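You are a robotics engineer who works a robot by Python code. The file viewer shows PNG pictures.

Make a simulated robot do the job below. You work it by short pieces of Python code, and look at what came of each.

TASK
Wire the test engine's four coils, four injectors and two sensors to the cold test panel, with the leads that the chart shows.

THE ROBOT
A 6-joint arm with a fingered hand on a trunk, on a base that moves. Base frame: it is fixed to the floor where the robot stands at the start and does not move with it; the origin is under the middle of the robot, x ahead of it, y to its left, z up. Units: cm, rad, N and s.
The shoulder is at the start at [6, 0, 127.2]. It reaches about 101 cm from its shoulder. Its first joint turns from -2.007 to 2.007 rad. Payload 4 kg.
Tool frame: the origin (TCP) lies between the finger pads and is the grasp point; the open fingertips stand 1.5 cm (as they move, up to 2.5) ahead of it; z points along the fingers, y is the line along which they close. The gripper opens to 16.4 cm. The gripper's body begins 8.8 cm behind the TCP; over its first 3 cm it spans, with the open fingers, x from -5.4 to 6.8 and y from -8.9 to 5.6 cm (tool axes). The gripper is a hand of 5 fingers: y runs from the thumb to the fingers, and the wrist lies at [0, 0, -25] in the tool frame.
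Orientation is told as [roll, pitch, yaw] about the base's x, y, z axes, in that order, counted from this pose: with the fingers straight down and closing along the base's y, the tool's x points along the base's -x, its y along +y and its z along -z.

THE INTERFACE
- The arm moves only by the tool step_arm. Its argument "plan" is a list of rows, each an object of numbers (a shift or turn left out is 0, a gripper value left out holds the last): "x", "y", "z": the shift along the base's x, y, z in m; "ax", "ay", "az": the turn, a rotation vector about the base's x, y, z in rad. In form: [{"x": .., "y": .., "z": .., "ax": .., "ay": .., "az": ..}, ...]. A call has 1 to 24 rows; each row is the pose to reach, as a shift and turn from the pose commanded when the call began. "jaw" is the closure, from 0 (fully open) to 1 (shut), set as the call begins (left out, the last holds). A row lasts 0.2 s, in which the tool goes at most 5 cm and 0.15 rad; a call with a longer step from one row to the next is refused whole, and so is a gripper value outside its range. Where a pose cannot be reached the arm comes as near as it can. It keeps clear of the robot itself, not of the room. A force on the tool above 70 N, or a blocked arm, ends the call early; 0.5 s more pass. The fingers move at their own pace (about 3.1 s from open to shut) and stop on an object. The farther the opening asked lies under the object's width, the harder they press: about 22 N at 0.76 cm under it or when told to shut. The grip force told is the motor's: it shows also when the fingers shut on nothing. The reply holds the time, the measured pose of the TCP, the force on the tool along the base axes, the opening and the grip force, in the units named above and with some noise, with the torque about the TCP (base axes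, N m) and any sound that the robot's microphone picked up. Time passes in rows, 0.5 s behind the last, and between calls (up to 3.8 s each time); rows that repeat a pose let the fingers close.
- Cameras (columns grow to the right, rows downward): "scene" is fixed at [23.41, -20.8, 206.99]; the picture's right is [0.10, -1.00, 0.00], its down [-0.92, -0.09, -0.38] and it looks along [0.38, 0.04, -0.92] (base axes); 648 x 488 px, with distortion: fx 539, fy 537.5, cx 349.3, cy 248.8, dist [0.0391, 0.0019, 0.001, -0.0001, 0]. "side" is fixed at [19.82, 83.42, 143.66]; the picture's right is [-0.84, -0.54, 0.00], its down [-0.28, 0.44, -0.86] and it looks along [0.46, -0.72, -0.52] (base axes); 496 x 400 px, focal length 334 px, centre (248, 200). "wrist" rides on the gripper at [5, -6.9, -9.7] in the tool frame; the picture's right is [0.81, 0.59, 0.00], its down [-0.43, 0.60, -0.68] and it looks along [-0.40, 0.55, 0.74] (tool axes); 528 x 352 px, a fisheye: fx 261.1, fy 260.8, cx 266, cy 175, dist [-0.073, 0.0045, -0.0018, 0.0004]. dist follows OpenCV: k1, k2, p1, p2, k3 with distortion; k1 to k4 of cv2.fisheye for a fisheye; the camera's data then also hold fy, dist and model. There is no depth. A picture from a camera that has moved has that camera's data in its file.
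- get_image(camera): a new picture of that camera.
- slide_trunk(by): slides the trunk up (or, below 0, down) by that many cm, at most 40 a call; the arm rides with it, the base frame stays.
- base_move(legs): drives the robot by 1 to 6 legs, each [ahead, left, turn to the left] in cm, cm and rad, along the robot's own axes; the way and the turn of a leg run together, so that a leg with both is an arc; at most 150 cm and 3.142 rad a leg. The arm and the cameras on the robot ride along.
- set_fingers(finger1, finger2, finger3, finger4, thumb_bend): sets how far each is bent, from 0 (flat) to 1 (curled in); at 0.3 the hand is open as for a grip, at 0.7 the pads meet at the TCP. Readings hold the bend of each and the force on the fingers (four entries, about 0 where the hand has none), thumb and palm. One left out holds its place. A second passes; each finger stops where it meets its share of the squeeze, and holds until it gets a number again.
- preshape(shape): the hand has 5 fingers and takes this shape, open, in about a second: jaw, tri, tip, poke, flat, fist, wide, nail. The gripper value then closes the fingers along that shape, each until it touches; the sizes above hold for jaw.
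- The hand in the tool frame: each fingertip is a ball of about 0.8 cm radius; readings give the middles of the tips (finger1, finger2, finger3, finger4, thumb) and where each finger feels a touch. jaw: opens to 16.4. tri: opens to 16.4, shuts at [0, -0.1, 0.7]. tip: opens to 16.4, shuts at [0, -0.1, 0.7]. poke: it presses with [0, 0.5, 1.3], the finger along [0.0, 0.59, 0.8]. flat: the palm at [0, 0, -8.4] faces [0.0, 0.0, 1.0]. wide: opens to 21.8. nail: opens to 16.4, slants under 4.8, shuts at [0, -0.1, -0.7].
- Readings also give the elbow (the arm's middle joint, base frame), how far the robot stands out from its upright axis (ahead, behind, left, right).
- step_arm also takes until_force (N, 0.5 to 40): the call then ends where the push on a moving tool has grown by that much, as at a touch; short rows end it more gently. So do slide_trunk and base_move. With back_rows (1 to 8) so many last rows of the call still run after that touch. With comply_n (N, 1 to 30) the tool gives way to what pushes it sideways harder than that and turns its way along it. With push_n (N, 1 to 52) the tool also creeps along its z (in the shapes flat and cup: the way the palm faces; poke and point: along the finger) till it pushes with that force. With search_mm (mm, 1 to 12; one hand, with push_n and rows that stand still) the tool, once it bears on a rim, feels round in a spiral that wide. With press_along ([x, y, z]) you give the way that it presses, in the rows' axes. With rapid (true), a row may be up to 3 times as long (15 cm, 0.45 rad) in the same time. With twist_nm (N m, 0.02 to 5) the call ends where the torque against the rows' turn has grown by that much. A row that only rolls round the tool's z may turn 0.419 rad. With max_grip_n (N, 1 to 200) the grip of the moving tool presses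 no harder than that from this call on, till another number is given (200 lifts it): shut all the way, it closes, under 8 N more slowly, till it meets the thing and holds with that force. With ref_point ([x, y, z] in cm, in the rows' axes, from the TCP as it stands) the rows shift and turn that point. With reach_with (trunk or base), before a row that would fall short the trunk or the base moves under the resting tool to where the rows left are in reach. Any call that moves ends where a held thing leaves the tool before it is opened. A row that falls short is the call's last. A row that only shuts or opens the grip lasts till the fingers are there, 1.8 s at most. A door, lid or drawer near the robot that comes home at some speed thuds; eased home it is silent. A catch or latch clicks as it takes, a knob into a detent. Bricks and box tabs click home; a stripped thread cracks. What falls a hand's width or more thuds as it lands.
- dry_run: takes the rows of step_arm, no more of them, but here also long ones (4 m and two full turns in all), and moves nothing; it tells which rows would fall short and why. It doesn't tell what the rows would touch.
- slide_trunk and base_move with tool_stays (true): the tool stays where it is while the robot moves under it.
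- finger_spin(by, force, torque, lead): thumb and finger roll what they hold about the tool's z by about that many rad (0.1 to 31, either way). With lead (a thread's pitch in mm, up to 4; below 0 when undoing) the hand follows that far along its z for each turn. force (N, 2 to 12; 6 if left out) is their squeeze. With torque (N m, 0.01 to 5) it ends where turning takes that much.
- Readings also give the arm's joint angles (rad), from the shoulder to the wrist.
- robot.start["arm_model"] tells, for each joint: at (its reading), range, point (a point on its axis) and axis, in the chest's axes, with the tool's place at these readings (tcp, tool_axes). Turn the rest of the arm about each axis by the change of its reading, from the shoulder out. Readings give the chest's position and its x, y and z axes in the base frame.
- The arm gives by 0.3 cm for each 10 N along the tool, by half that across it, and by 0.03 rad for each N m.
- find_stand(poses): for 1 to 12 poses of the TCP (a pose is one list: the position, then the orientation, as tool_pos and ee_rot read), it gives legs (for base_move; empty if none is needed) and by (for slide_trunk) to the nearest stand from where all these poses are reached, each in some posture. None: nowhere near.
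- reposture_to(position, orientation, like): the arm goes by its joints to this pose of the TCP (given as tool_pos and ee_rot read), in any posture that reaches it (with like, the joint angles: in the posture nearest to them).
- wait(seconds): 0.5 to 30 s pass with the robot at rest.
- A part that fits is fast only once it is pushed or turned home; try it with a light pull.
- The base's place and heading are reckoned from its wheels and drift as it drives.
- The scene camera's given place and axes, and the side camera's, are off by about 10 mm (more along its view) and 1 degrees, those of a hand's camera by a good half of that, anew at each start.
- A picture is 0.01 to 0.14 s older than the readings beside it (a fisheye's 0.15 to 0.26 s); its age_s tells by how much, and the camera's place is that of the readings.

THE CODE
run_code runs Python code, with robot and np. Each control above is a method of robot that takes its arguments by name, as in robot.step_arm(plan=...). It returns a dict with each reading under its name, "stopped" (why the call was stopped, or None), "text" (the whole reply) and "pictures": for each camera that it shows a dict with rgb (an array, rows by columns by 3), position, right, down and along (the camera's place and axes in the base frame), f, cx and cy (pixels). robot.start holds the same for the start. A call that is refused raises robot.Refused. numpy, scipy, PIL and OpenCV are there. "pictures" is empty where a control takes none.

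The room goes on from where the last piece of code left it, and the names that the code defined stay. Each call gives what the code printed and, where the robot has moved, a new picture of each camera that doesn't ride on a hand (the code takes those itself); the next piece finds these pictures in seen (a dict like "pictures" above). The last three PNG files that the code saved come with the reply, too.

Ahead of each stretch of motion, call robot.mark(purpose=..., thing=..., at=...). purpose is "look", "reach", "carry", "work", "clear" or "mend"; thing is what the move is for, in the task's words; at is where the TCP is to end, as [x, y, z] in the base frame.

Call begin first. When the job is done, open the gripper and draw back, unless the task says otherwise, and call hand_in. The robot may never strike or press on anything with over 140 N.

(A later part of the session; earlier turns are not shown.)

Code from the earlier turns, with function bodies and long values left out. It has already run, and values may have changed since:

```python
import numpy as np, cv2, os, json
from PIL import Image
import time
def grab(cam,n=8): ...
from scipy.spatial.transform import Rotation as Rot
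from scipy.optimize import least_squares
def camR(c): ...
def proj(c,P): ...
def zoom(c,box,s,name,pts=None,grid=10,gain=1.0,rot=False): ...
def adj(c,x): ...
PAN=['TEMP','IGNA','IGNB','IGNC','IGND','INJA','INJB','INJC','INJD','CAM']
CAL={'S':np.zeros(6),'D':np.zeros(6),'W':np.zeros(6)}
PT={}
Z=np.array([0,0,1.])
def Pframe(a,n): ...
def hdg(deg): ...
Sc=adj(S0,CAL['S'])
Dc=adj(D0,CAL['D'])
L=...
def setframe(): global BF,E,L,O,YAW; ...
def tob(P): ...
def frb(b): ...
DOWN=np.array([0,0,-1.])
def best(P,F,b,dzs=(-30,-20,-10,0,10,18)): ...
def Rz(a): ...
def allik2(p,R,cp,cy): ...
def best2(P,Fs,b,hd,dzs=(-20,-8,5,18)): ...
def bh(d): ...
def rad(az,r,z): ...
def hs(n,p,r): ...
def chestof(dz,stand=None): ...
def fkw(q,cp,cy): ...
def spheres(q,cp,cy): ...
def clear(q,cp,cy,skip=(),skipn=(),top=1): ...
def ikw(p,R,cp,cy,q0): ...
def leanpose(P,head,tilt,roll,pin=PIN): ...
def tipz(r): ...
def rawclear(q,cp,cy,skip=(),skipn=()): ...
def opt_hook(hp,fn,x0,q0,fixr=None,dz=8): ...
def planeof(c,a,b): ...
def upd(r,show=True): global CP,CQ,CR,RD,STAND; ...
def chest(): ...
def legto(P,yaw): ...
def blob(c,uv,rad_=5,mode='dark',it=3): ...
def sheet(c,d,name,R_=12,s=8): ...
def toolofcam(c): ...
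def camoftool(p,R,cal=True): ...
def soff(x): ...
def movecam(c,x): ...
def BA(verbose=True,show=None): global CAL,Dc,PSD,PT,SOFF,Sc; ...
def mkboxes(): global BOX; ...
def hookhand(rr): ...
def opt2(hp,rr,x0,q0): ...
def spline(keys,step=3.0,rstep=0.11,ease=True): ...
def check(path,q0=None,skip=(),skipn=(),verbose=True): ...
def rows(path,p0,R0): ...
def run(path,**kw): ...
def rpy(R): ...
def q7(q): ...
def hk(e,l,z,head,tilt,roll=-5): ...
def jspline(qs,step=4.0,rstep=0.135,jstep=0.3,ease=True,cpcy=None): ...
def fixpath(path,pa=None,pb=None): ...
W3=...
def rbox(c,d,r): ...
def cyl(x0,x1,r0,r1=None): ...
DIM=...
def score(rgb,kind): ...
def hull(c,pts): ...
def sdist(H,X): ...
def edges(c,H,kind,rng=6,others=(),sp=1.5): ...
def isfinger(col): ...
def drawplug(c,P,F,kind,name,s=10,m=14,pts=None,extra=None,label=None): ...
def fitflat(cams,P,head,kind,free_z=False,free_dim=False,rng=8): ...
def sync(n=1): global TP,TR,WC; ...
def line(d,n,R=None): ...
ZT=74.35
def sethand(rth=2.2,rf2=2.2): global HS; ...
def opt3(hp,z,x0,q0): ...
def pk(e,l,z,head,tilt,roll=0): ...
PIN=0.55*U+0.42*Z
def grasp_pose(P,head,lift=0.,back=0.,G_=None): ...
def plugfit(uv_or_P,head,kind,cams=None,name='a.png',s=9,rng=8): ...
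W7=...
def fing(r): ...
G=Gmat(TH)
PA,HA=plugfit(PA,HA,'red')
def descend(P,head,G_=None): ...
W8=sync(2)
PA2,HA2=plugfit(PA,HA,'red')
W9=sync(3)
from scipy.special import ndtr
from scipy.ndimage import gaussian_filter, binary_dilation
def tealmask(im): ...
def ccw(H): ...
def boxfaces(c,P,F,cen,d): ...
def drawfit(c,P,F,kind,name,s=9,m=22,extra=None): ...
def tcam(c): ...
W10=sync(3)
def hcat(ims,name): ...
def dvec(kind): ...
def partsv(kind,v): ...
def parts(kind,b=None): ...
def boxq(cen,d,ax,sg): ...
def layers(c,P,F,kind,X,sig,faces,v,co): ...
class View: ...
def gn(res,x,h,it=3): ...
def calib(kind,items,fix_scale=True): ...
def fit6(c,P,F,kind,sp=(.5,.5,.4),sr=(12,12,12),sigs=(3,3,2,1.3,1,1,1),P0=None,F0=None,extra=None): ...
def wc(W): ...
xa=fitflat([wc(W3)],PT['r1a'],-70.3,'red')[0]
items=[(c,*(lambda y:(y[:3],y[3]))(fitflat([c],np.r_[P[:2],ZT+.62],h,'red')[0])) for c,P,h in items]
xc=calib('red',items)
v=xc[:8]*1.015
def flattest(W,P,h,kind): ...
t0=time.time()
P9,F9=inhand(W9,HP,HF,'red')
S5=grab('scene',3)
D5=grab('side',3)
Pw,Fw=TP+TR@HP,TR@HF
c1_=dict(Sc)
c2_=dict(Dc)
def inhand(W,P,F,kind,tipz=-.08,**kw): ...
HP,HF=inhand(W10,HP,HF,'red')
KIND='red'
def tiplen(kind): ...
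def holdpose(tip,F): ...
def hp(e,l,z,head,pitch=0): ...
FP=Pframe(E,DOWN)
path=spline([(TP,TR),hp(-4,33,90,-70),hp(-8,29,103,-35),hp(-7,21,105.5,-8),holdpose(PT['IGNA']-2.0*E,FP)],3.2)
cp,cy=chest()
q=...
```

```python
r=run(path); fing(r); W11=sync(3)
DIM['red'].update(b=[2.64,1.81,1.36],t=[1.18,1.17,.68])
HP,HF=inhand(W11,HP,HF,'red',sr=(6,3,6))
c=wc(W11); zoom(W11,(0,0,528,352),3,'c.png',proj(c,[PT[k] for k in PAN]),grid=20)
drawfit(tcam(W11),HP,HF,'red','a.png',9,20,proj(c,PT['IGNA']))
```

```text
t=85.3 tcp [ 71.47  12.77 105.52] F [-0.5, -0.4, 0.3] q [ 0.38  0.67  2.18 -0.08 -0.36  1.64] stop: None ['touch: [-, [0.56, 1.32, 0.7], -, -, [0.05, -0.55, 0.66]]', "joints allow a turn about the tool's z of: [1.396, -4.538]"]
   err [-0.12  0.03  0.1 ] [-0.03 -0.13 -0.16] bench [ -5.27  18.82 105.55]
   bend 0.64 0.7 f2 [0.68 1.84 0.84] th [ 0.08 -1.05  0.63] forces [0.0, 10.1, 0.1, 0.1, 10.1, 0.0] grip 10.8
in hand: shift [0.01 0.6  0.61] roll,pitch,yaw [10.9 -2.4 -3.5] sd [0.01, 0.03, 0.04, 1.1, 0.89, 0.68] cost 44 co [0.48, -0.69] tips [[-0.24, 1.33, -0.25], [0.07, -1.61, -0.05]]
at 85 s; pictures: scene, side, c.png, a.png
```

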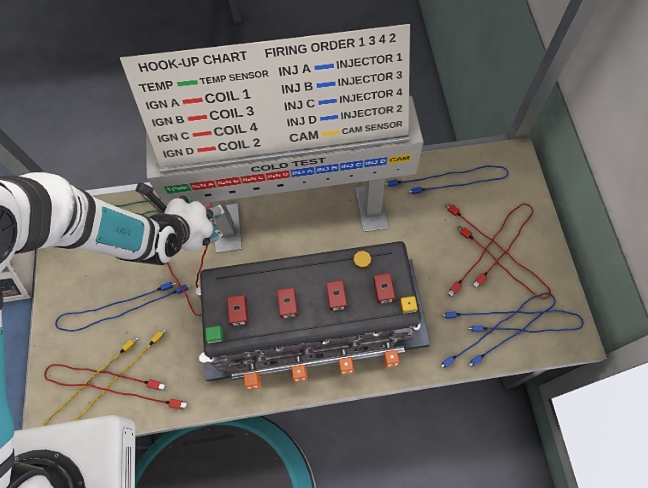

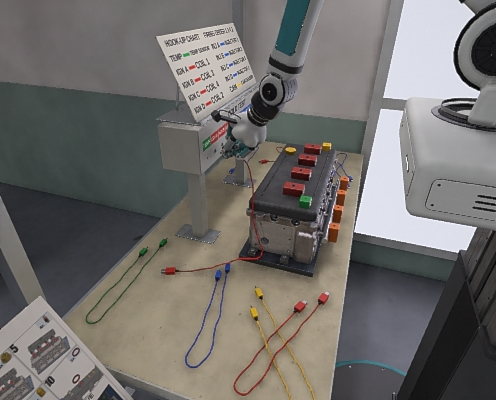

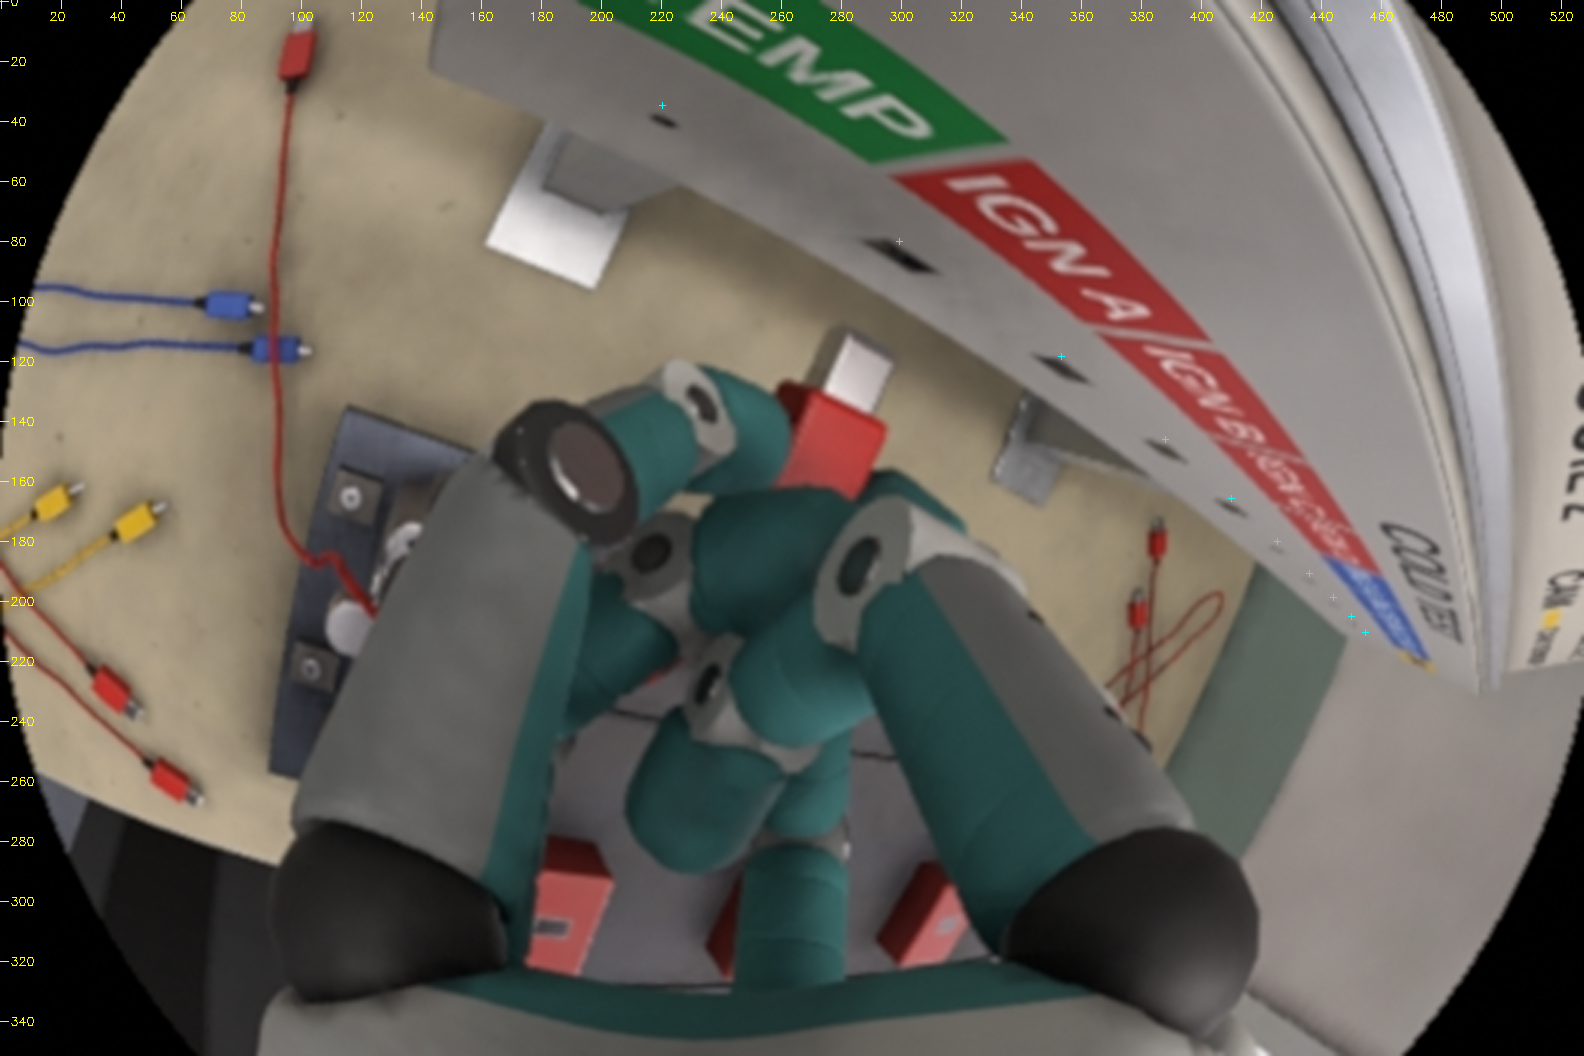

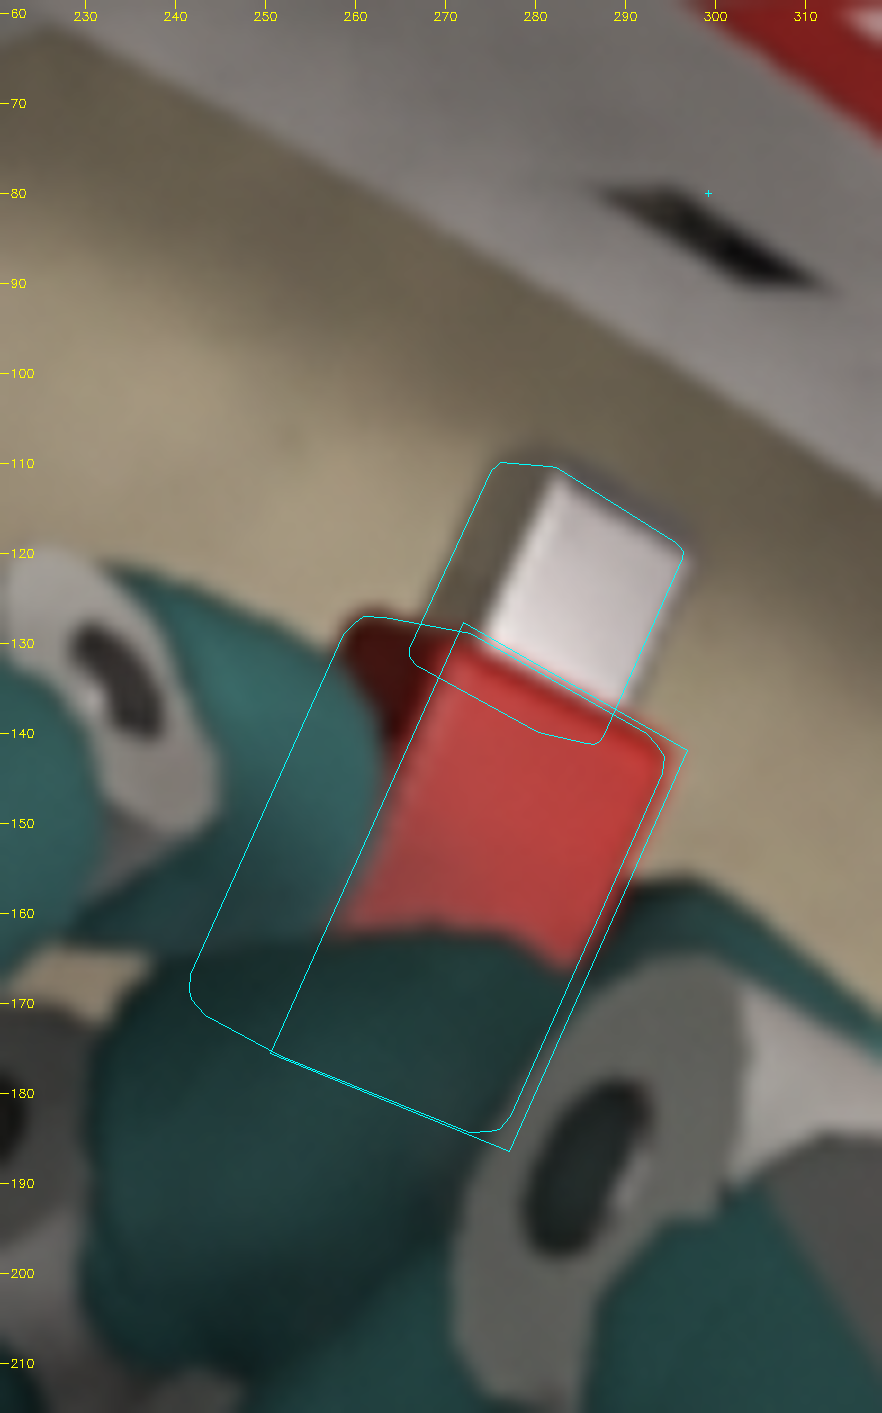

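```python
def mouth(c,name,uv=None,grow=1.9):
    """centre of a panel socket's dark mouth"""
    P=PT[name]; hw,hh=(.75,.5) if name.startswith('IGN') else (.38,.38)
    Q=np.array([P+a*hw*L+b*hh*Z for a,b in((-1,-1),(1,-1),(1,1),(-1,1))]); H0=ccw(proj(c,Q)); c0=proj(c,P)[0]; g=c['f32'].mean(2); h,w=g.shape
    uv=c0.copy() if uv is None else np.array(uv,float)
    for it,m in enumerate((7,4,2.5,2.5)):
        H=H0-c0+uv; x0,y0=(H.min(0)-m-4).astype(int); x1,y1=(H.max(0)+m+5).astype(int)
        if x0<0 or y0<0 or x1>w or y1>h: return None
        yy,xx=np.mgrid[y0:y1,x0:x1]; X=np.c_[xx.ravel(),yy.ravel()]; sd=sdist(H,X); p=g[y0:y1,x0:x1].ravel(); col=c['f32'][y0:y1,x0:x1].reshape(-1,3); grey=(col.max(1)-col.min(1))<16
        ring=(sd>min(m,2.5))&(sd<min(m,2.5)+2)&grey
        if ring.sum()<8 or (it==3 and grey[sd<2].mean()<.93): return None
        bg=np.median(p[ring]); d=np.clip((bg-p)/bg,0,None)*(sd<m)*grey; wg=np.clip((d-.07)/max(min(.45,d.max())-.07,.01),0,1)
        if d.max()<.15: return None
        uv=(wg@X)/wg.sum()
    return uv
def localize(c,obs,st=.2,sr=.12):
    def res(x): return np.r_[((proj(adj(c,x),[PT[k] for k in obs])-np.array(list(obs.values())))/.35).ravel(),x[:3]/st,x[3:]/np.radians(sr)]
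    s=least_squares(res,np.zeros(6),loss='soft_l1'); c2=adj(c,s.x); sd=np.sqrt(np.diag(np.linalg.inv(s.jac.T@s.jac)))
    print('view shift (bench)',(c2['position']-c['position'])@BF.T,'rot',np.degrees(s.x[3:]),'sd',sd[:3],'res',{k:(s.fun[2*i:2*i+2]*.35).round(1).tolist() for i,k in enumerate(obs)}); return c2
c=wc(W11); sh=np.array([0,4.5]); ob={k:mouth(c,k,proj(c,PT[k])[0]+sh*(1 if i<3 else .7)) for i,k in enumerate(PAN[:6])}; ob={k:v for k,v in ob.items() if v is not None}
sheet(W11,ob,'a.png',16,7)
c2=localize(c,ob)
D5=grab('side',3); S5=grab('scene',3); Pw,Fw=TP+TR@HP,TR@HF
c1_=dict(Sc); c1_['rgb']=S5['rgb']; c2_=dict(Dc); c2_['rgb']=D5['rgb']
hcat([drawfit(c1_,Pw,Fw,'red',None,14,20,proj(Sc,PT['IGNA'])),drawfit(c2_,Pw,Fw,'red',None,16,20,proj(Dc,PT['IGNA']))],'b.png')
```

```text
view shift (bench) [0.24 0.14 0.01] rot [-0.06  0.02  0.05] sd [0.03 0.04 0.04] res {'TEMP': [-0.2, -0.1], 'IGNA': [0.2, 0.2], 'IGNB': [0.1, 0.0], 'IGNC': [-0.2, -0.1], 'IGND': [-0.0, -0.1]}
at 85 s; pictures: a.png, b.png
```

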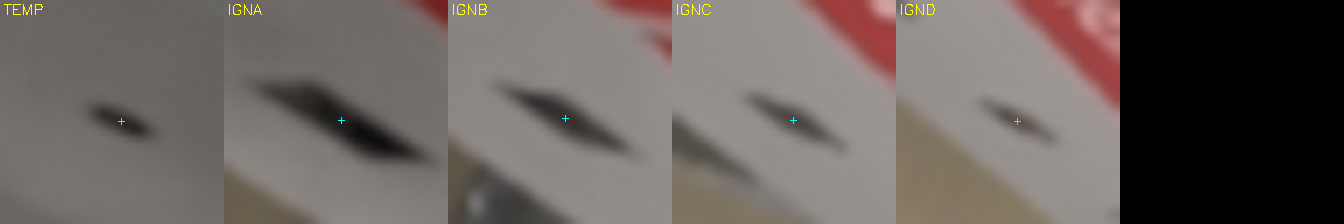

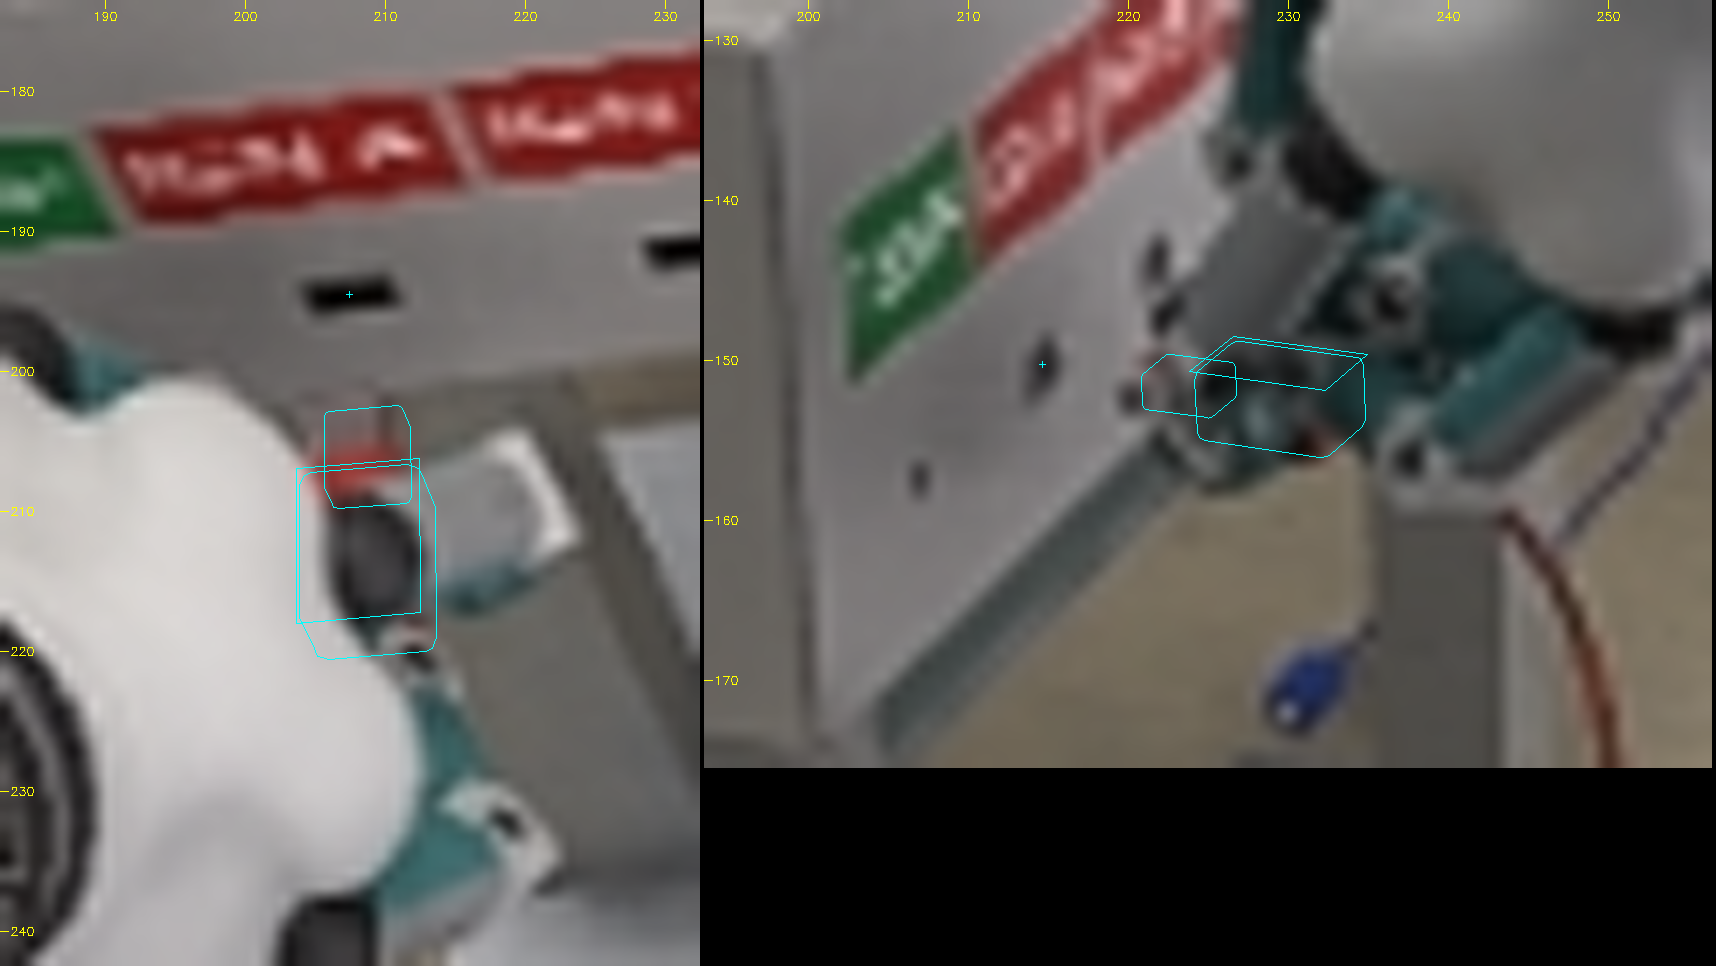

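```python
def truetool(c2):
    ct=camoftool(np.zeros(3),np.eye(3)); R=camR(c2).T@camR(ct); return c2['position']-R@ct['position'],R
def offset(pt,Rt,S,F):
    tip=pt+Rt@(HP+HF[:,0]*tiplen(KIND)); o=(tip-S)@F; a=np.degrees(Rot.from_matrix(F.T@Rt@HF).as_rotvec())
    print('tip from socket (along,side,down)',o,'angles',a.round(1)); return o,a
def rel(pose,pt,Rt):
    """pose wanted in the true frame -> pose to command, counted from the readings"""
    return TP+pose[0]-pt, pose[1]@Rt.T@TR
pt,Rt=truetool(c2); HP,HF=inhand(W11,HP,HF,'red',sr=(4,2,4)); offset(pt,Rt,PT['IGNA'],FP)
robot.mark(purpose='work',thing='red plug into IGN A',at=holdpose(PT['IGNA']+1.2*E,FP)[0].round(1).tolist())
g=rel(holdpose(PT['IGNA']-.4*E,FP),pt,Rt); r=run(spline([(TP,TR),g],.6,.03),until_force=3); fing(r)
W12=sync(3); HP,HF=inhand(W12,HP,HF,'red',sr=(3,2,3))
def seepanel(W,names,shift=(0,0,0),show='b.png'):
    c=wc(W); cs=dict(c); cs['position']=c['position']+np.array(shift)@BF
    ob={k:mouth(cs,k) for k in names}; ob={k:v for k,v in ob.items() if v is not None}
    if show: sheet(W,ob,show,16,7)
    return localize(c,ob),ob
c2,ob=seepanel(W12,PAN[:5],(.24,.14,0)); pt,Rt=truetool(c2); offset(pt,Rt,PT['IGNA'],FP)
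def showaim(W,c2,S,F,name='a.png'):
    ct=tcam(W); Q=np.array([S+F[:,1]*a*DIM[KIND]['t'][1]/2+F[:,2]*b*DIM[KIND]['t'][2]/2 for a,b in((-1,-1),(1,-1),(1,1),(-1,1),(0,0))])
    return drawfit(ct,HP,HF,KIND,name,10,18,proj(c2,Q))
showaim(W12,c2,PT['IGNA'],FP)
```

```text
in hand: shift [0.01 0.6  0.61] roll,pitch,yaw [11.  -2.9 -3.2] sd [0.01, 0.03, 0.04, 1.08, 0.84, 0.66] cost 44 co [0.48, -0.68] tips [[-0.24, 1.33, -0.25], [0.07, -1.61, -0.05]]
tip from socket (along,side,down) [-1.89 -0.    0.07] angles [ 1.4 -2.3  3. ]
t=86.5 tcp [ 72.95  13.04 105.62] F [0.2, -0.3, 0.0] q [ 0.39  0.7   2.15 -0.16 -0.4   1.66] stop: None ['touch: [-, [0.55, 1.31, 0.75], -, -, [0.13, -0.46, 0.68]]', "joints allow a turn about the tool's z of: [1.396, -4.538]"]
   err [0.05 0.13 0.03] [0.18 0.12 0.14] bench [ -3.76  18.78 105.49]
   bend 0.64 0.7 f2 [0.68 1.84 0.84] th [ 0.05 -1.03  0.56] forces [0.0, 9.6, 0.0, 0.0, 9.7, 0.1] grip 9.8
in hand: shift [0.   0.63 0.64] roll,pitch,yaw [ 9.6 -3.9 -2.1] sd [0.01, 0.03, 0.04, 1.02, 0.6, 0.47] cost 43 co [0.42, -0.39] tips [[-0.2, 1.31, -0.23], [-0.03, -1.64, -0.14]]
view shift (bench) [ 0.29  0.22 -0.01] rot [-0.11  0.06  0.06] sd [0.04 0.05 0.05] res {'TEMP': [-0.3, -0.2], 'IGNA': [0.8, 1.1], 'IGNB': [0.1, 0.0], 'IGNC': [-0.1, -0.2], 'IGND': [-0.2, -0.3]}
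tip from socket (along,side,down) [-0.28 -0.14  0.07] angles [-1. -1.  1.]
at 87 s; pictures: scene, side, b.png, a.png
```

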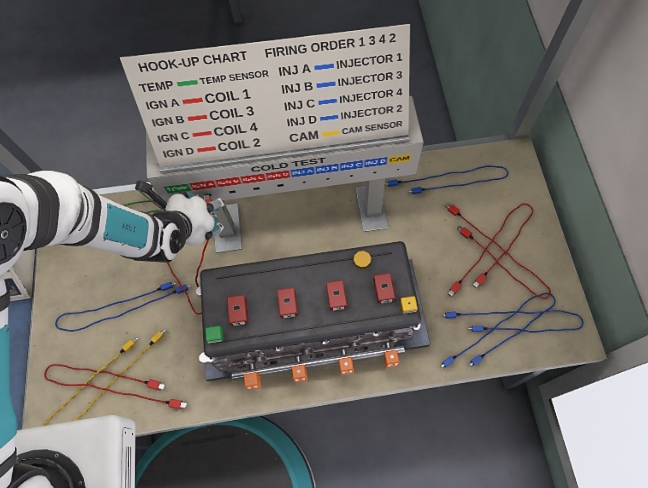

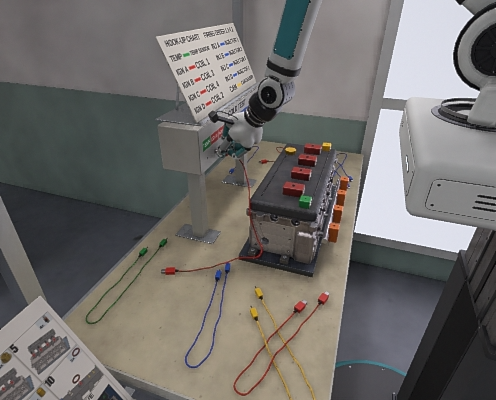

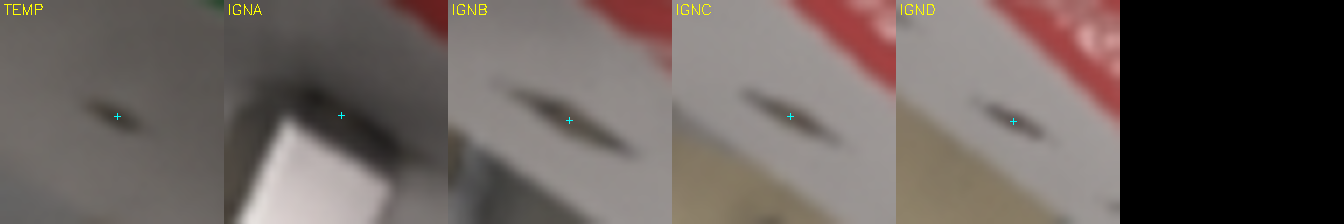

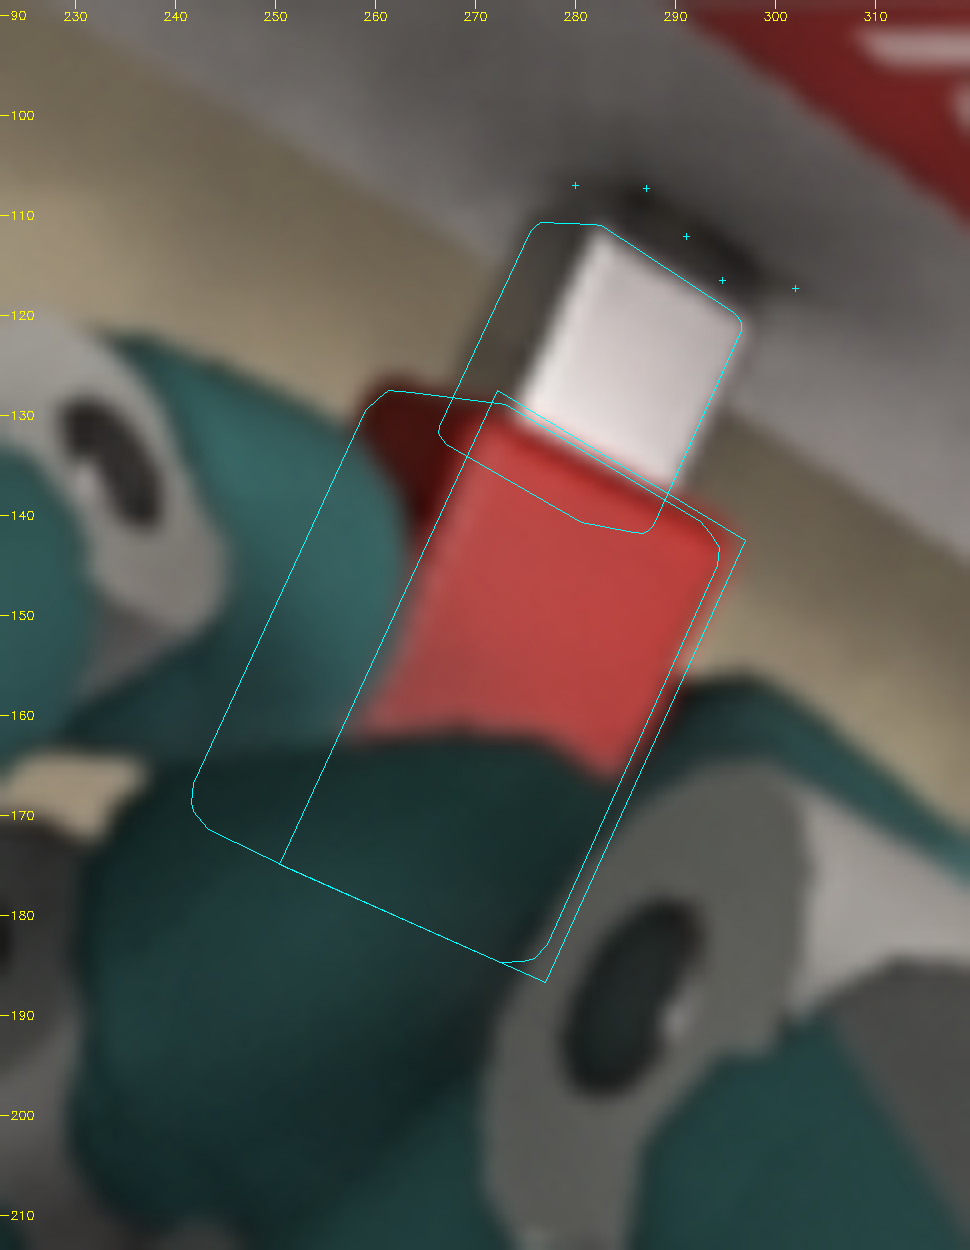

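```python
def along(F,d): return F@np.array(d,float)
Tstart=TP.copy(); tip0=pt+Rt@(HP+HF[:,0]*tiplen(KIND))
path=[(TP+along(FP,[.05,.11,-.04]),TR)]+[(TP+along(FP,[s,.11,-.04]),TR) for s in np.arange(.2,1.9,.15)]
r=run(path,until_force=7); fing(r); print('moved',(TP-Tstart)@FP,'force',np.array(r['wrist_force'])@FP)
W13=sync(3); HP2,HF2=inhand(W13,HP,HF,'red',sr=(4,4,4))
c2,ob=seepanel(W13,['TEMP','IGNB','IGNC','IGND'],(.29,.2,0),None)
zoom(W13,(220,80,340,200),9,'a.png')
```

```text
t=89.2 tcp [ 73.78  13.29 105.51] F [-0.3, 0.2, -0.4] q [ 0.38  0.71  2.13 -0.15 -0.39  1.66] stop: stopped in row 10: the force on the tool changed by as much as was asked; the commanded pose now lies on the row's line, as far along as the tool got ['touch: [-, [0.54, 1.38, 0.74], -, -, [0.1, -0.49, 0.63]]', "joints allow a turn about the tool's z of: [1.396, -4.538]", "stopped in row 10: the force on the tool changed by as much as was asked; the commanded pose now lies on the row's line, as far along as the tool got"]
   err [-0.9  -0.18 -0.13] [-0.04  0.11 -0.05] bench [ -2.83  18.71 105.4 ]
   bend 0.64 0.7 f2 [0.56 1.93 0.84] th [ 0.05 -1.03  0.56] forces [0.0, 10.5, 0.1, 0.0, 10.7, 0.0] grip 10.3
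moved [0.93 0.07 0.09] force [-0.24 -0.27  0.4 ]
in hand: shift [-0.1   0.76  0.73] roll,pitch,yaw [  3.6 -25.1  10.7] sd [0.02, 0.03, 0.05, 1.07, 0.69, 0.52] cost 77 co [-0.79, -0.6] tips [[0.05, 1.25, -0.09], [-0.48, -1.71, -0.3]]
view shift (bench) [ 0.26  0.12 -0.15] rot [-0.04 -0.01  0.04] sd [0.06 0.05 0.13] res {'IGNB': [-0.0, 0.1], 'IGNC': [-0.1, -0.1], 'IGND': [0.2, -0.1]}
at 89 s; pictures: scene, side, a.png
```

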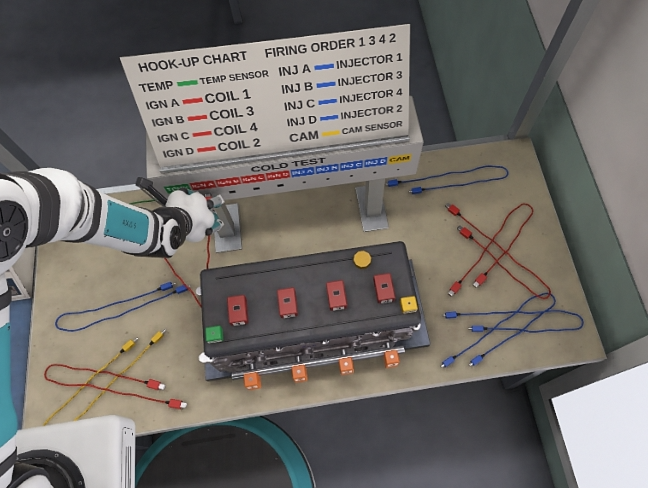

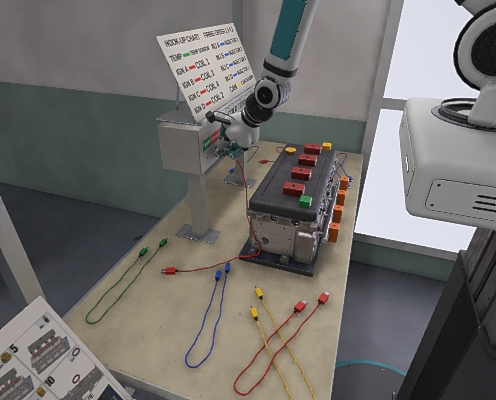

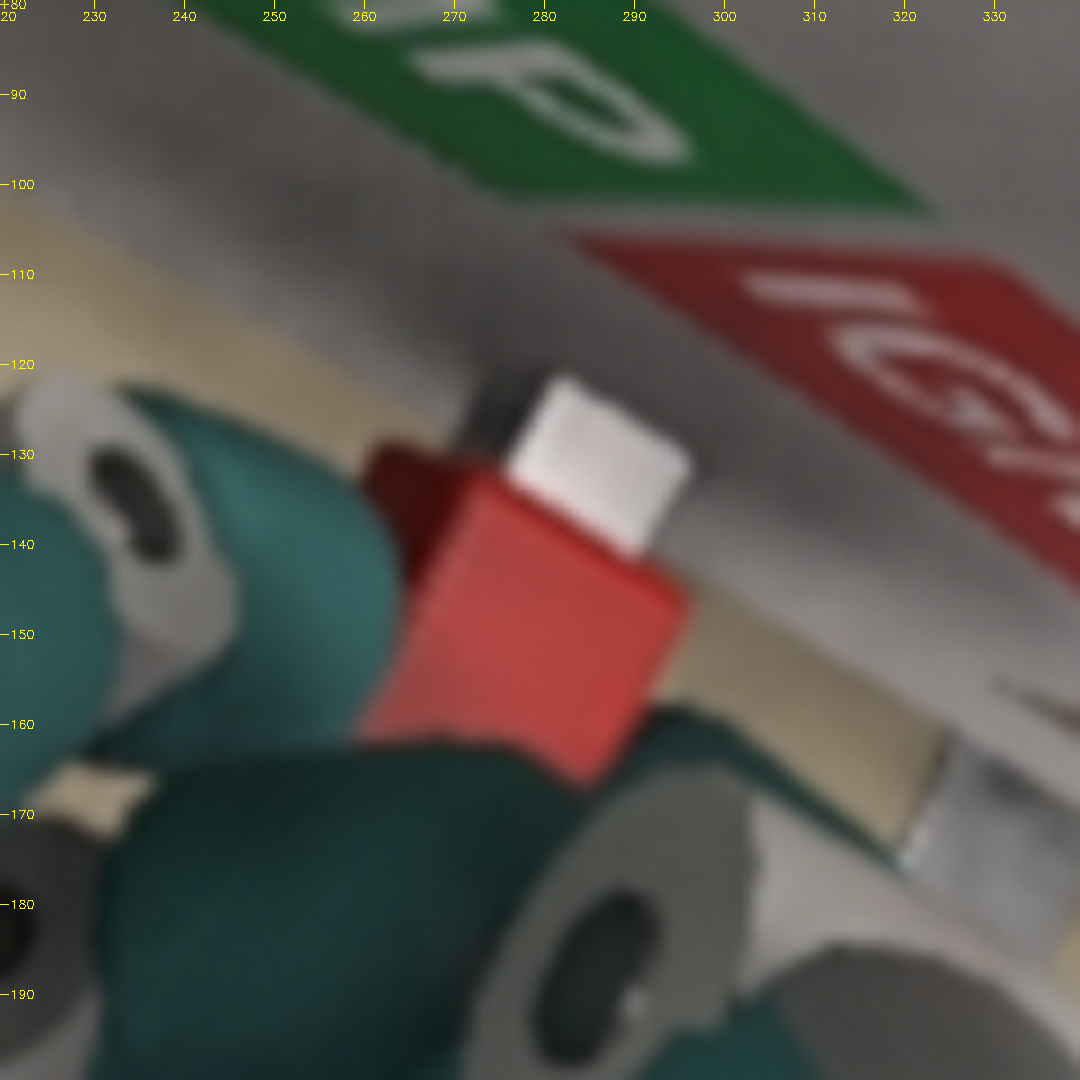

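```python
Tstart=TP.copy()
path=[(TP+along(FP,[s,0,0]),TR) for s in np.arange(.15,1.9,.15)]
r=run(path,until_force=16); fing(r); print('moved',(TP-Tstart)@FP,'force',np.array(r['wrist_force'])@FP); print(r['text'][-400:])
W13=sync(3)
zoom(W13,(220,80,340,200),9,'a.png')
```

```text
t=92.2 tcp [ 75.08  13.52 105.46] F [-10.6, -0.8, -0.9] q [ 0.36  0.72  2.09 -0.14 -0.35  1.66] stop: None ['touch: [-, [0.21, 1.49, 0.78], -, -, [0.21, -0.37, 0.71]]', "joints allow a turn about the tool's z of: [1.396, -4.538]"]
   err [-0.46 -0.09  0.2 ] [ 0.05  0.27 -0.02] bench [ -1.5   18.74 105.6 ]
   bend 0.65 0.7 f2 [0.2  2.01 0.68] th [ 0.01 -0.81  0.47] forces [0.0, 11.0, 0.0, 0.0, 11.9, 0.1] grip 11.3
moved [ 1.33 -0.03 -0.2 ] force [-10.48  -1.78   0.9 ]
t angles: [0.363, 0.723, 0.0, 2.089, -0.136, -0.351, 1.656]
elbow: [42.61, 16.5, 161.86]
joints allow a turn about the tool's z of: [1.396, -4.538]
trunk travel left (down, up): [-90.9, 8.1]
robot x, y, heading: [10.52, 18.26, 0.238]
stands out: [63.1, 33.3, 30.8, 30.8]
chest position: [10.78, 18.23, 138.09]
chest axes: [[0.9718, 0.2359, -0.0002], [-0.2359, 0.9718, -0.0004], [0.0001, 0.0004, 1.0]]
at 92 s; pictures: scene, side, a.png
```

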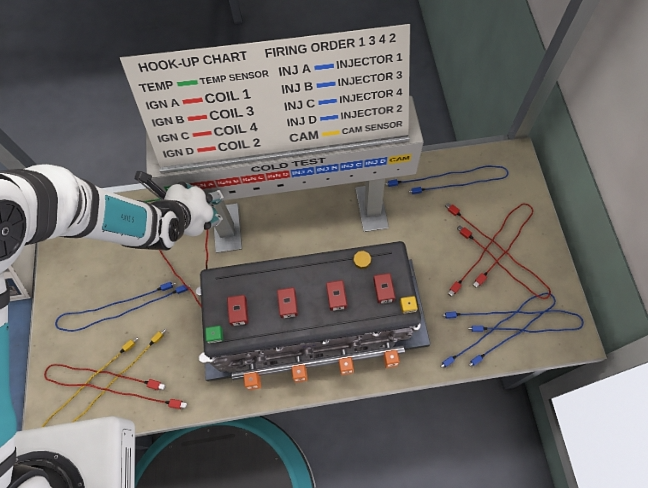

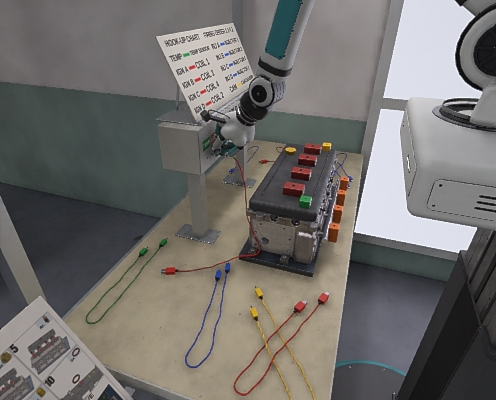

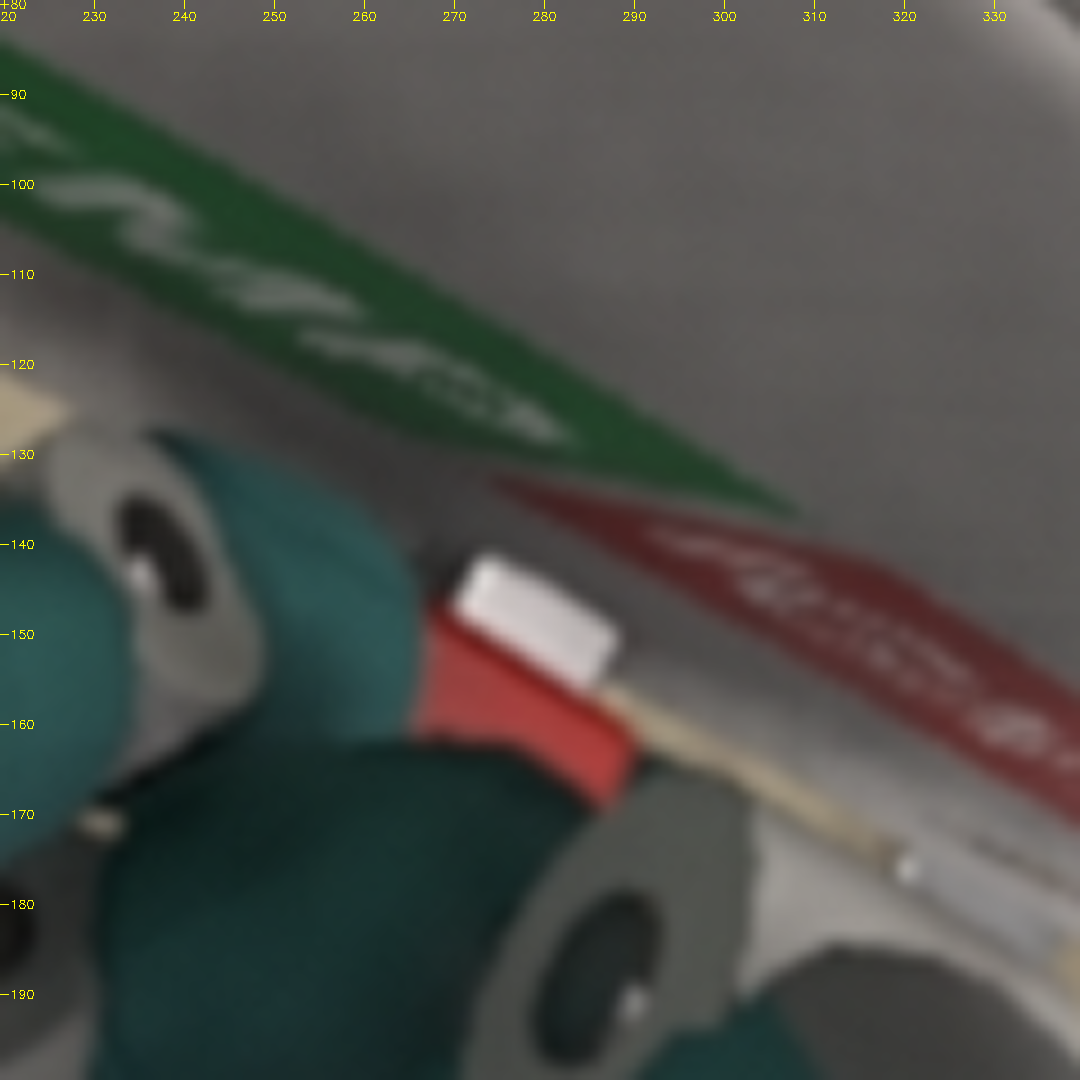

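```python
r=upd(robot.set_fingers(finger2=0.9,thumb_bend=0.9)); fing(r); print(np.array(r['mean force'])@FP)
W13=sync(3)
zoom(W13,(200,80,340,220),7,'a.png')
```

```text
t=93.1 tcp [ 75.11  13.74 105.63] F [-9.26, 2.49, 0.1] q [ 0.36  0.72  2.09 -0.14 -0.35  1.66] stop: None ['touch: [-, [0.32, 1.77, 0.74], -, -, [0.2, -0.21, 0.69]]']
   bend 0.63 0.72 f2 [0.31 2.11 0.86] th [ 0.05 -0.55  0.42] forces [0.0, 12.7, 0.0, 0.1, 18.1, 0.0] grip 15.4
[-8.39 -4.65 -0.1 ]
at 93 s; pictures: scene, side, a.png
```

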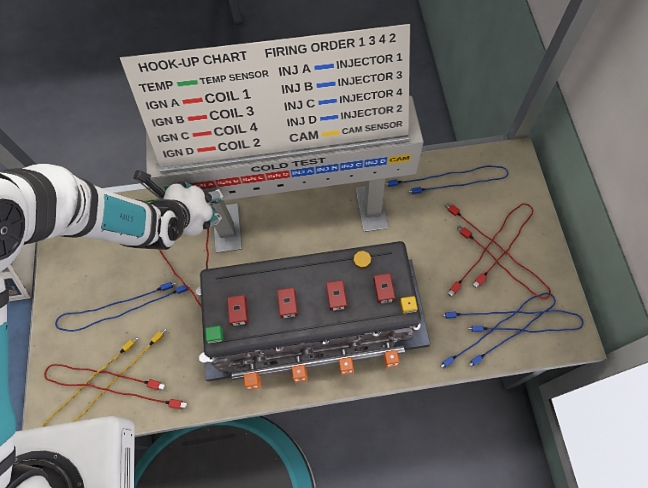

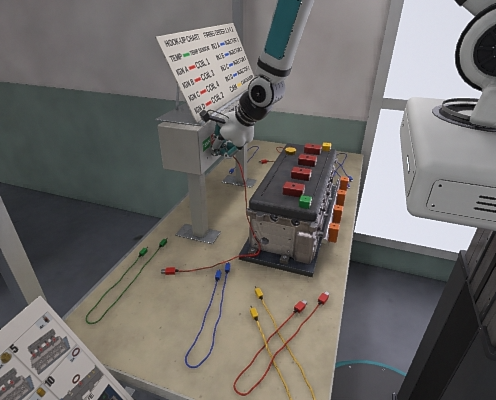

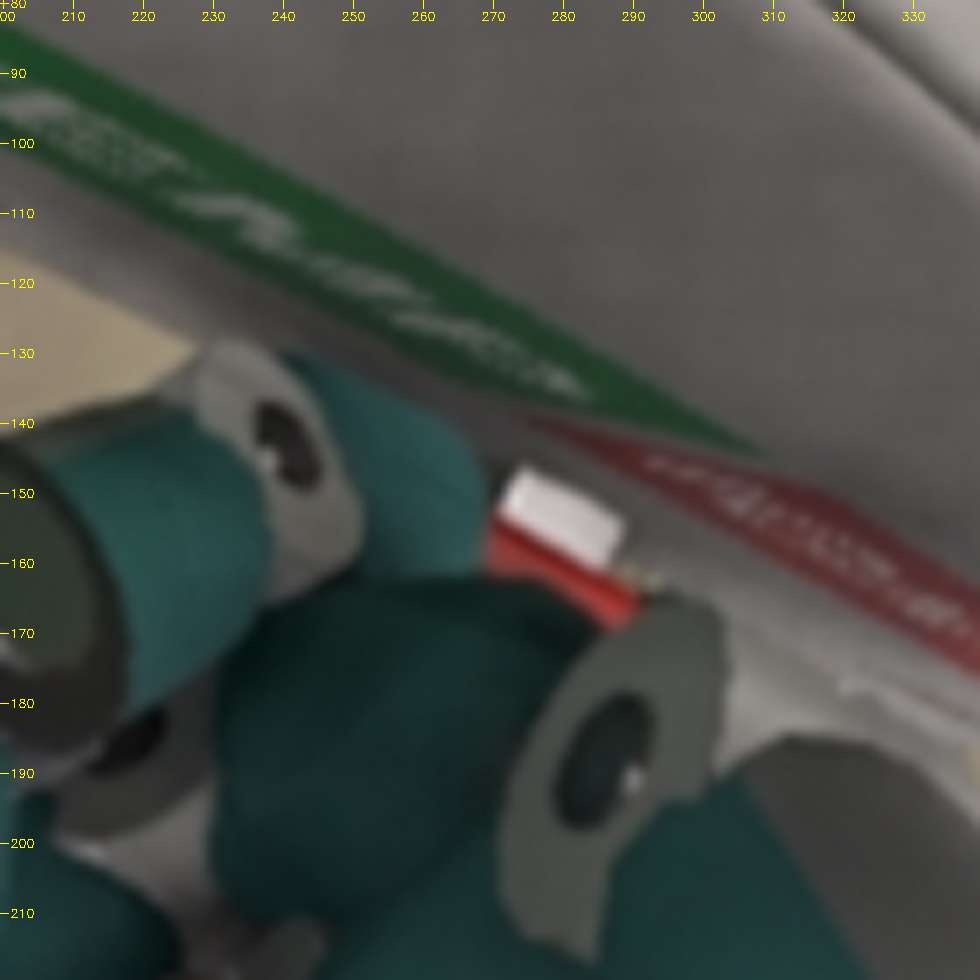

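```python
r=run(line(along(FP,[-.75,0,0]),2)); fing(r); print(np.array(r['wrist_force'])@FP)
r=upd(robot.set_fingers(finger2=0.595,thumb_bend=0.57)); fing(r)
W14=sync(3)
zoom(W14,(200,80,340,220),7,'a.png')
c2,ob=seepanel(W14,['IGNB','IGNC','IGND'],(.27,.15,0),None); pt,Rt=truetool(c2)
print('tips from socket',(np.array(r['fingertips'])@Rt.T+pt-PT['IGNA'])@FP)
```

```text
t=93.7 tcp [ 74.96  13.63 105.61] F [0.1, 3.5, -1.0] q [ 0.37  0.72  2.1  -0.15 -0.37  1.66] stop: None ['touch: [-, [0.43, 1.83, 0.83], -, -, [0.19, -0.29, 0.62]]', "joints allow a turn about the tool's z of: [1.396, -4.538]"]
   err [ 0.56 -0.03  0.03] [-0.06 -0.29  0.11] bench [ -1.6   18.83 105.54]
   bend 0.62 0.71 f2 [0.5  2.22 0.89] th [ 0.05 -0.55  0.42] forces [0.1, 11.3, 0.0, 0.0, 15.0, 0.0] grip 12.8
[ 0.94 -3.37  1.  ]
t=95.0 tcp [ 74.69  13.22 105.57] F [-1.51, 0.02, -0.01] q [ 0.37  0.72  2.1  -0.15 -0.37  1.66] stop: None ['touch: [-, -, -, -, [0.48, -3.52, 1.1]]']
   bend 0.59 0.34 f2 [1.77 2.55 0.75] th [ 0.03 -3.    0.53] forces [0.0, 0.0, 0.0, 0.0, 5.3, 0.1] grip 2.0
view shift (bench) [ 0.23  0.2  -0.23] rot [-0.02  0.02  0.01] sd [0.1  0.06 0.21] res {'IGNC': [-0.0, -0.0]}
tips from socket [[-6.56 -1.4  -2.92]
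 [-0.76  2.32 -0.82]
 [-2.94 -0.76 -2.18]
 [-2.2  -1.25 -3.04]
 [-0.52 -3.43  0.05]]
at 95 s; pictures: scene, side, a.png
```

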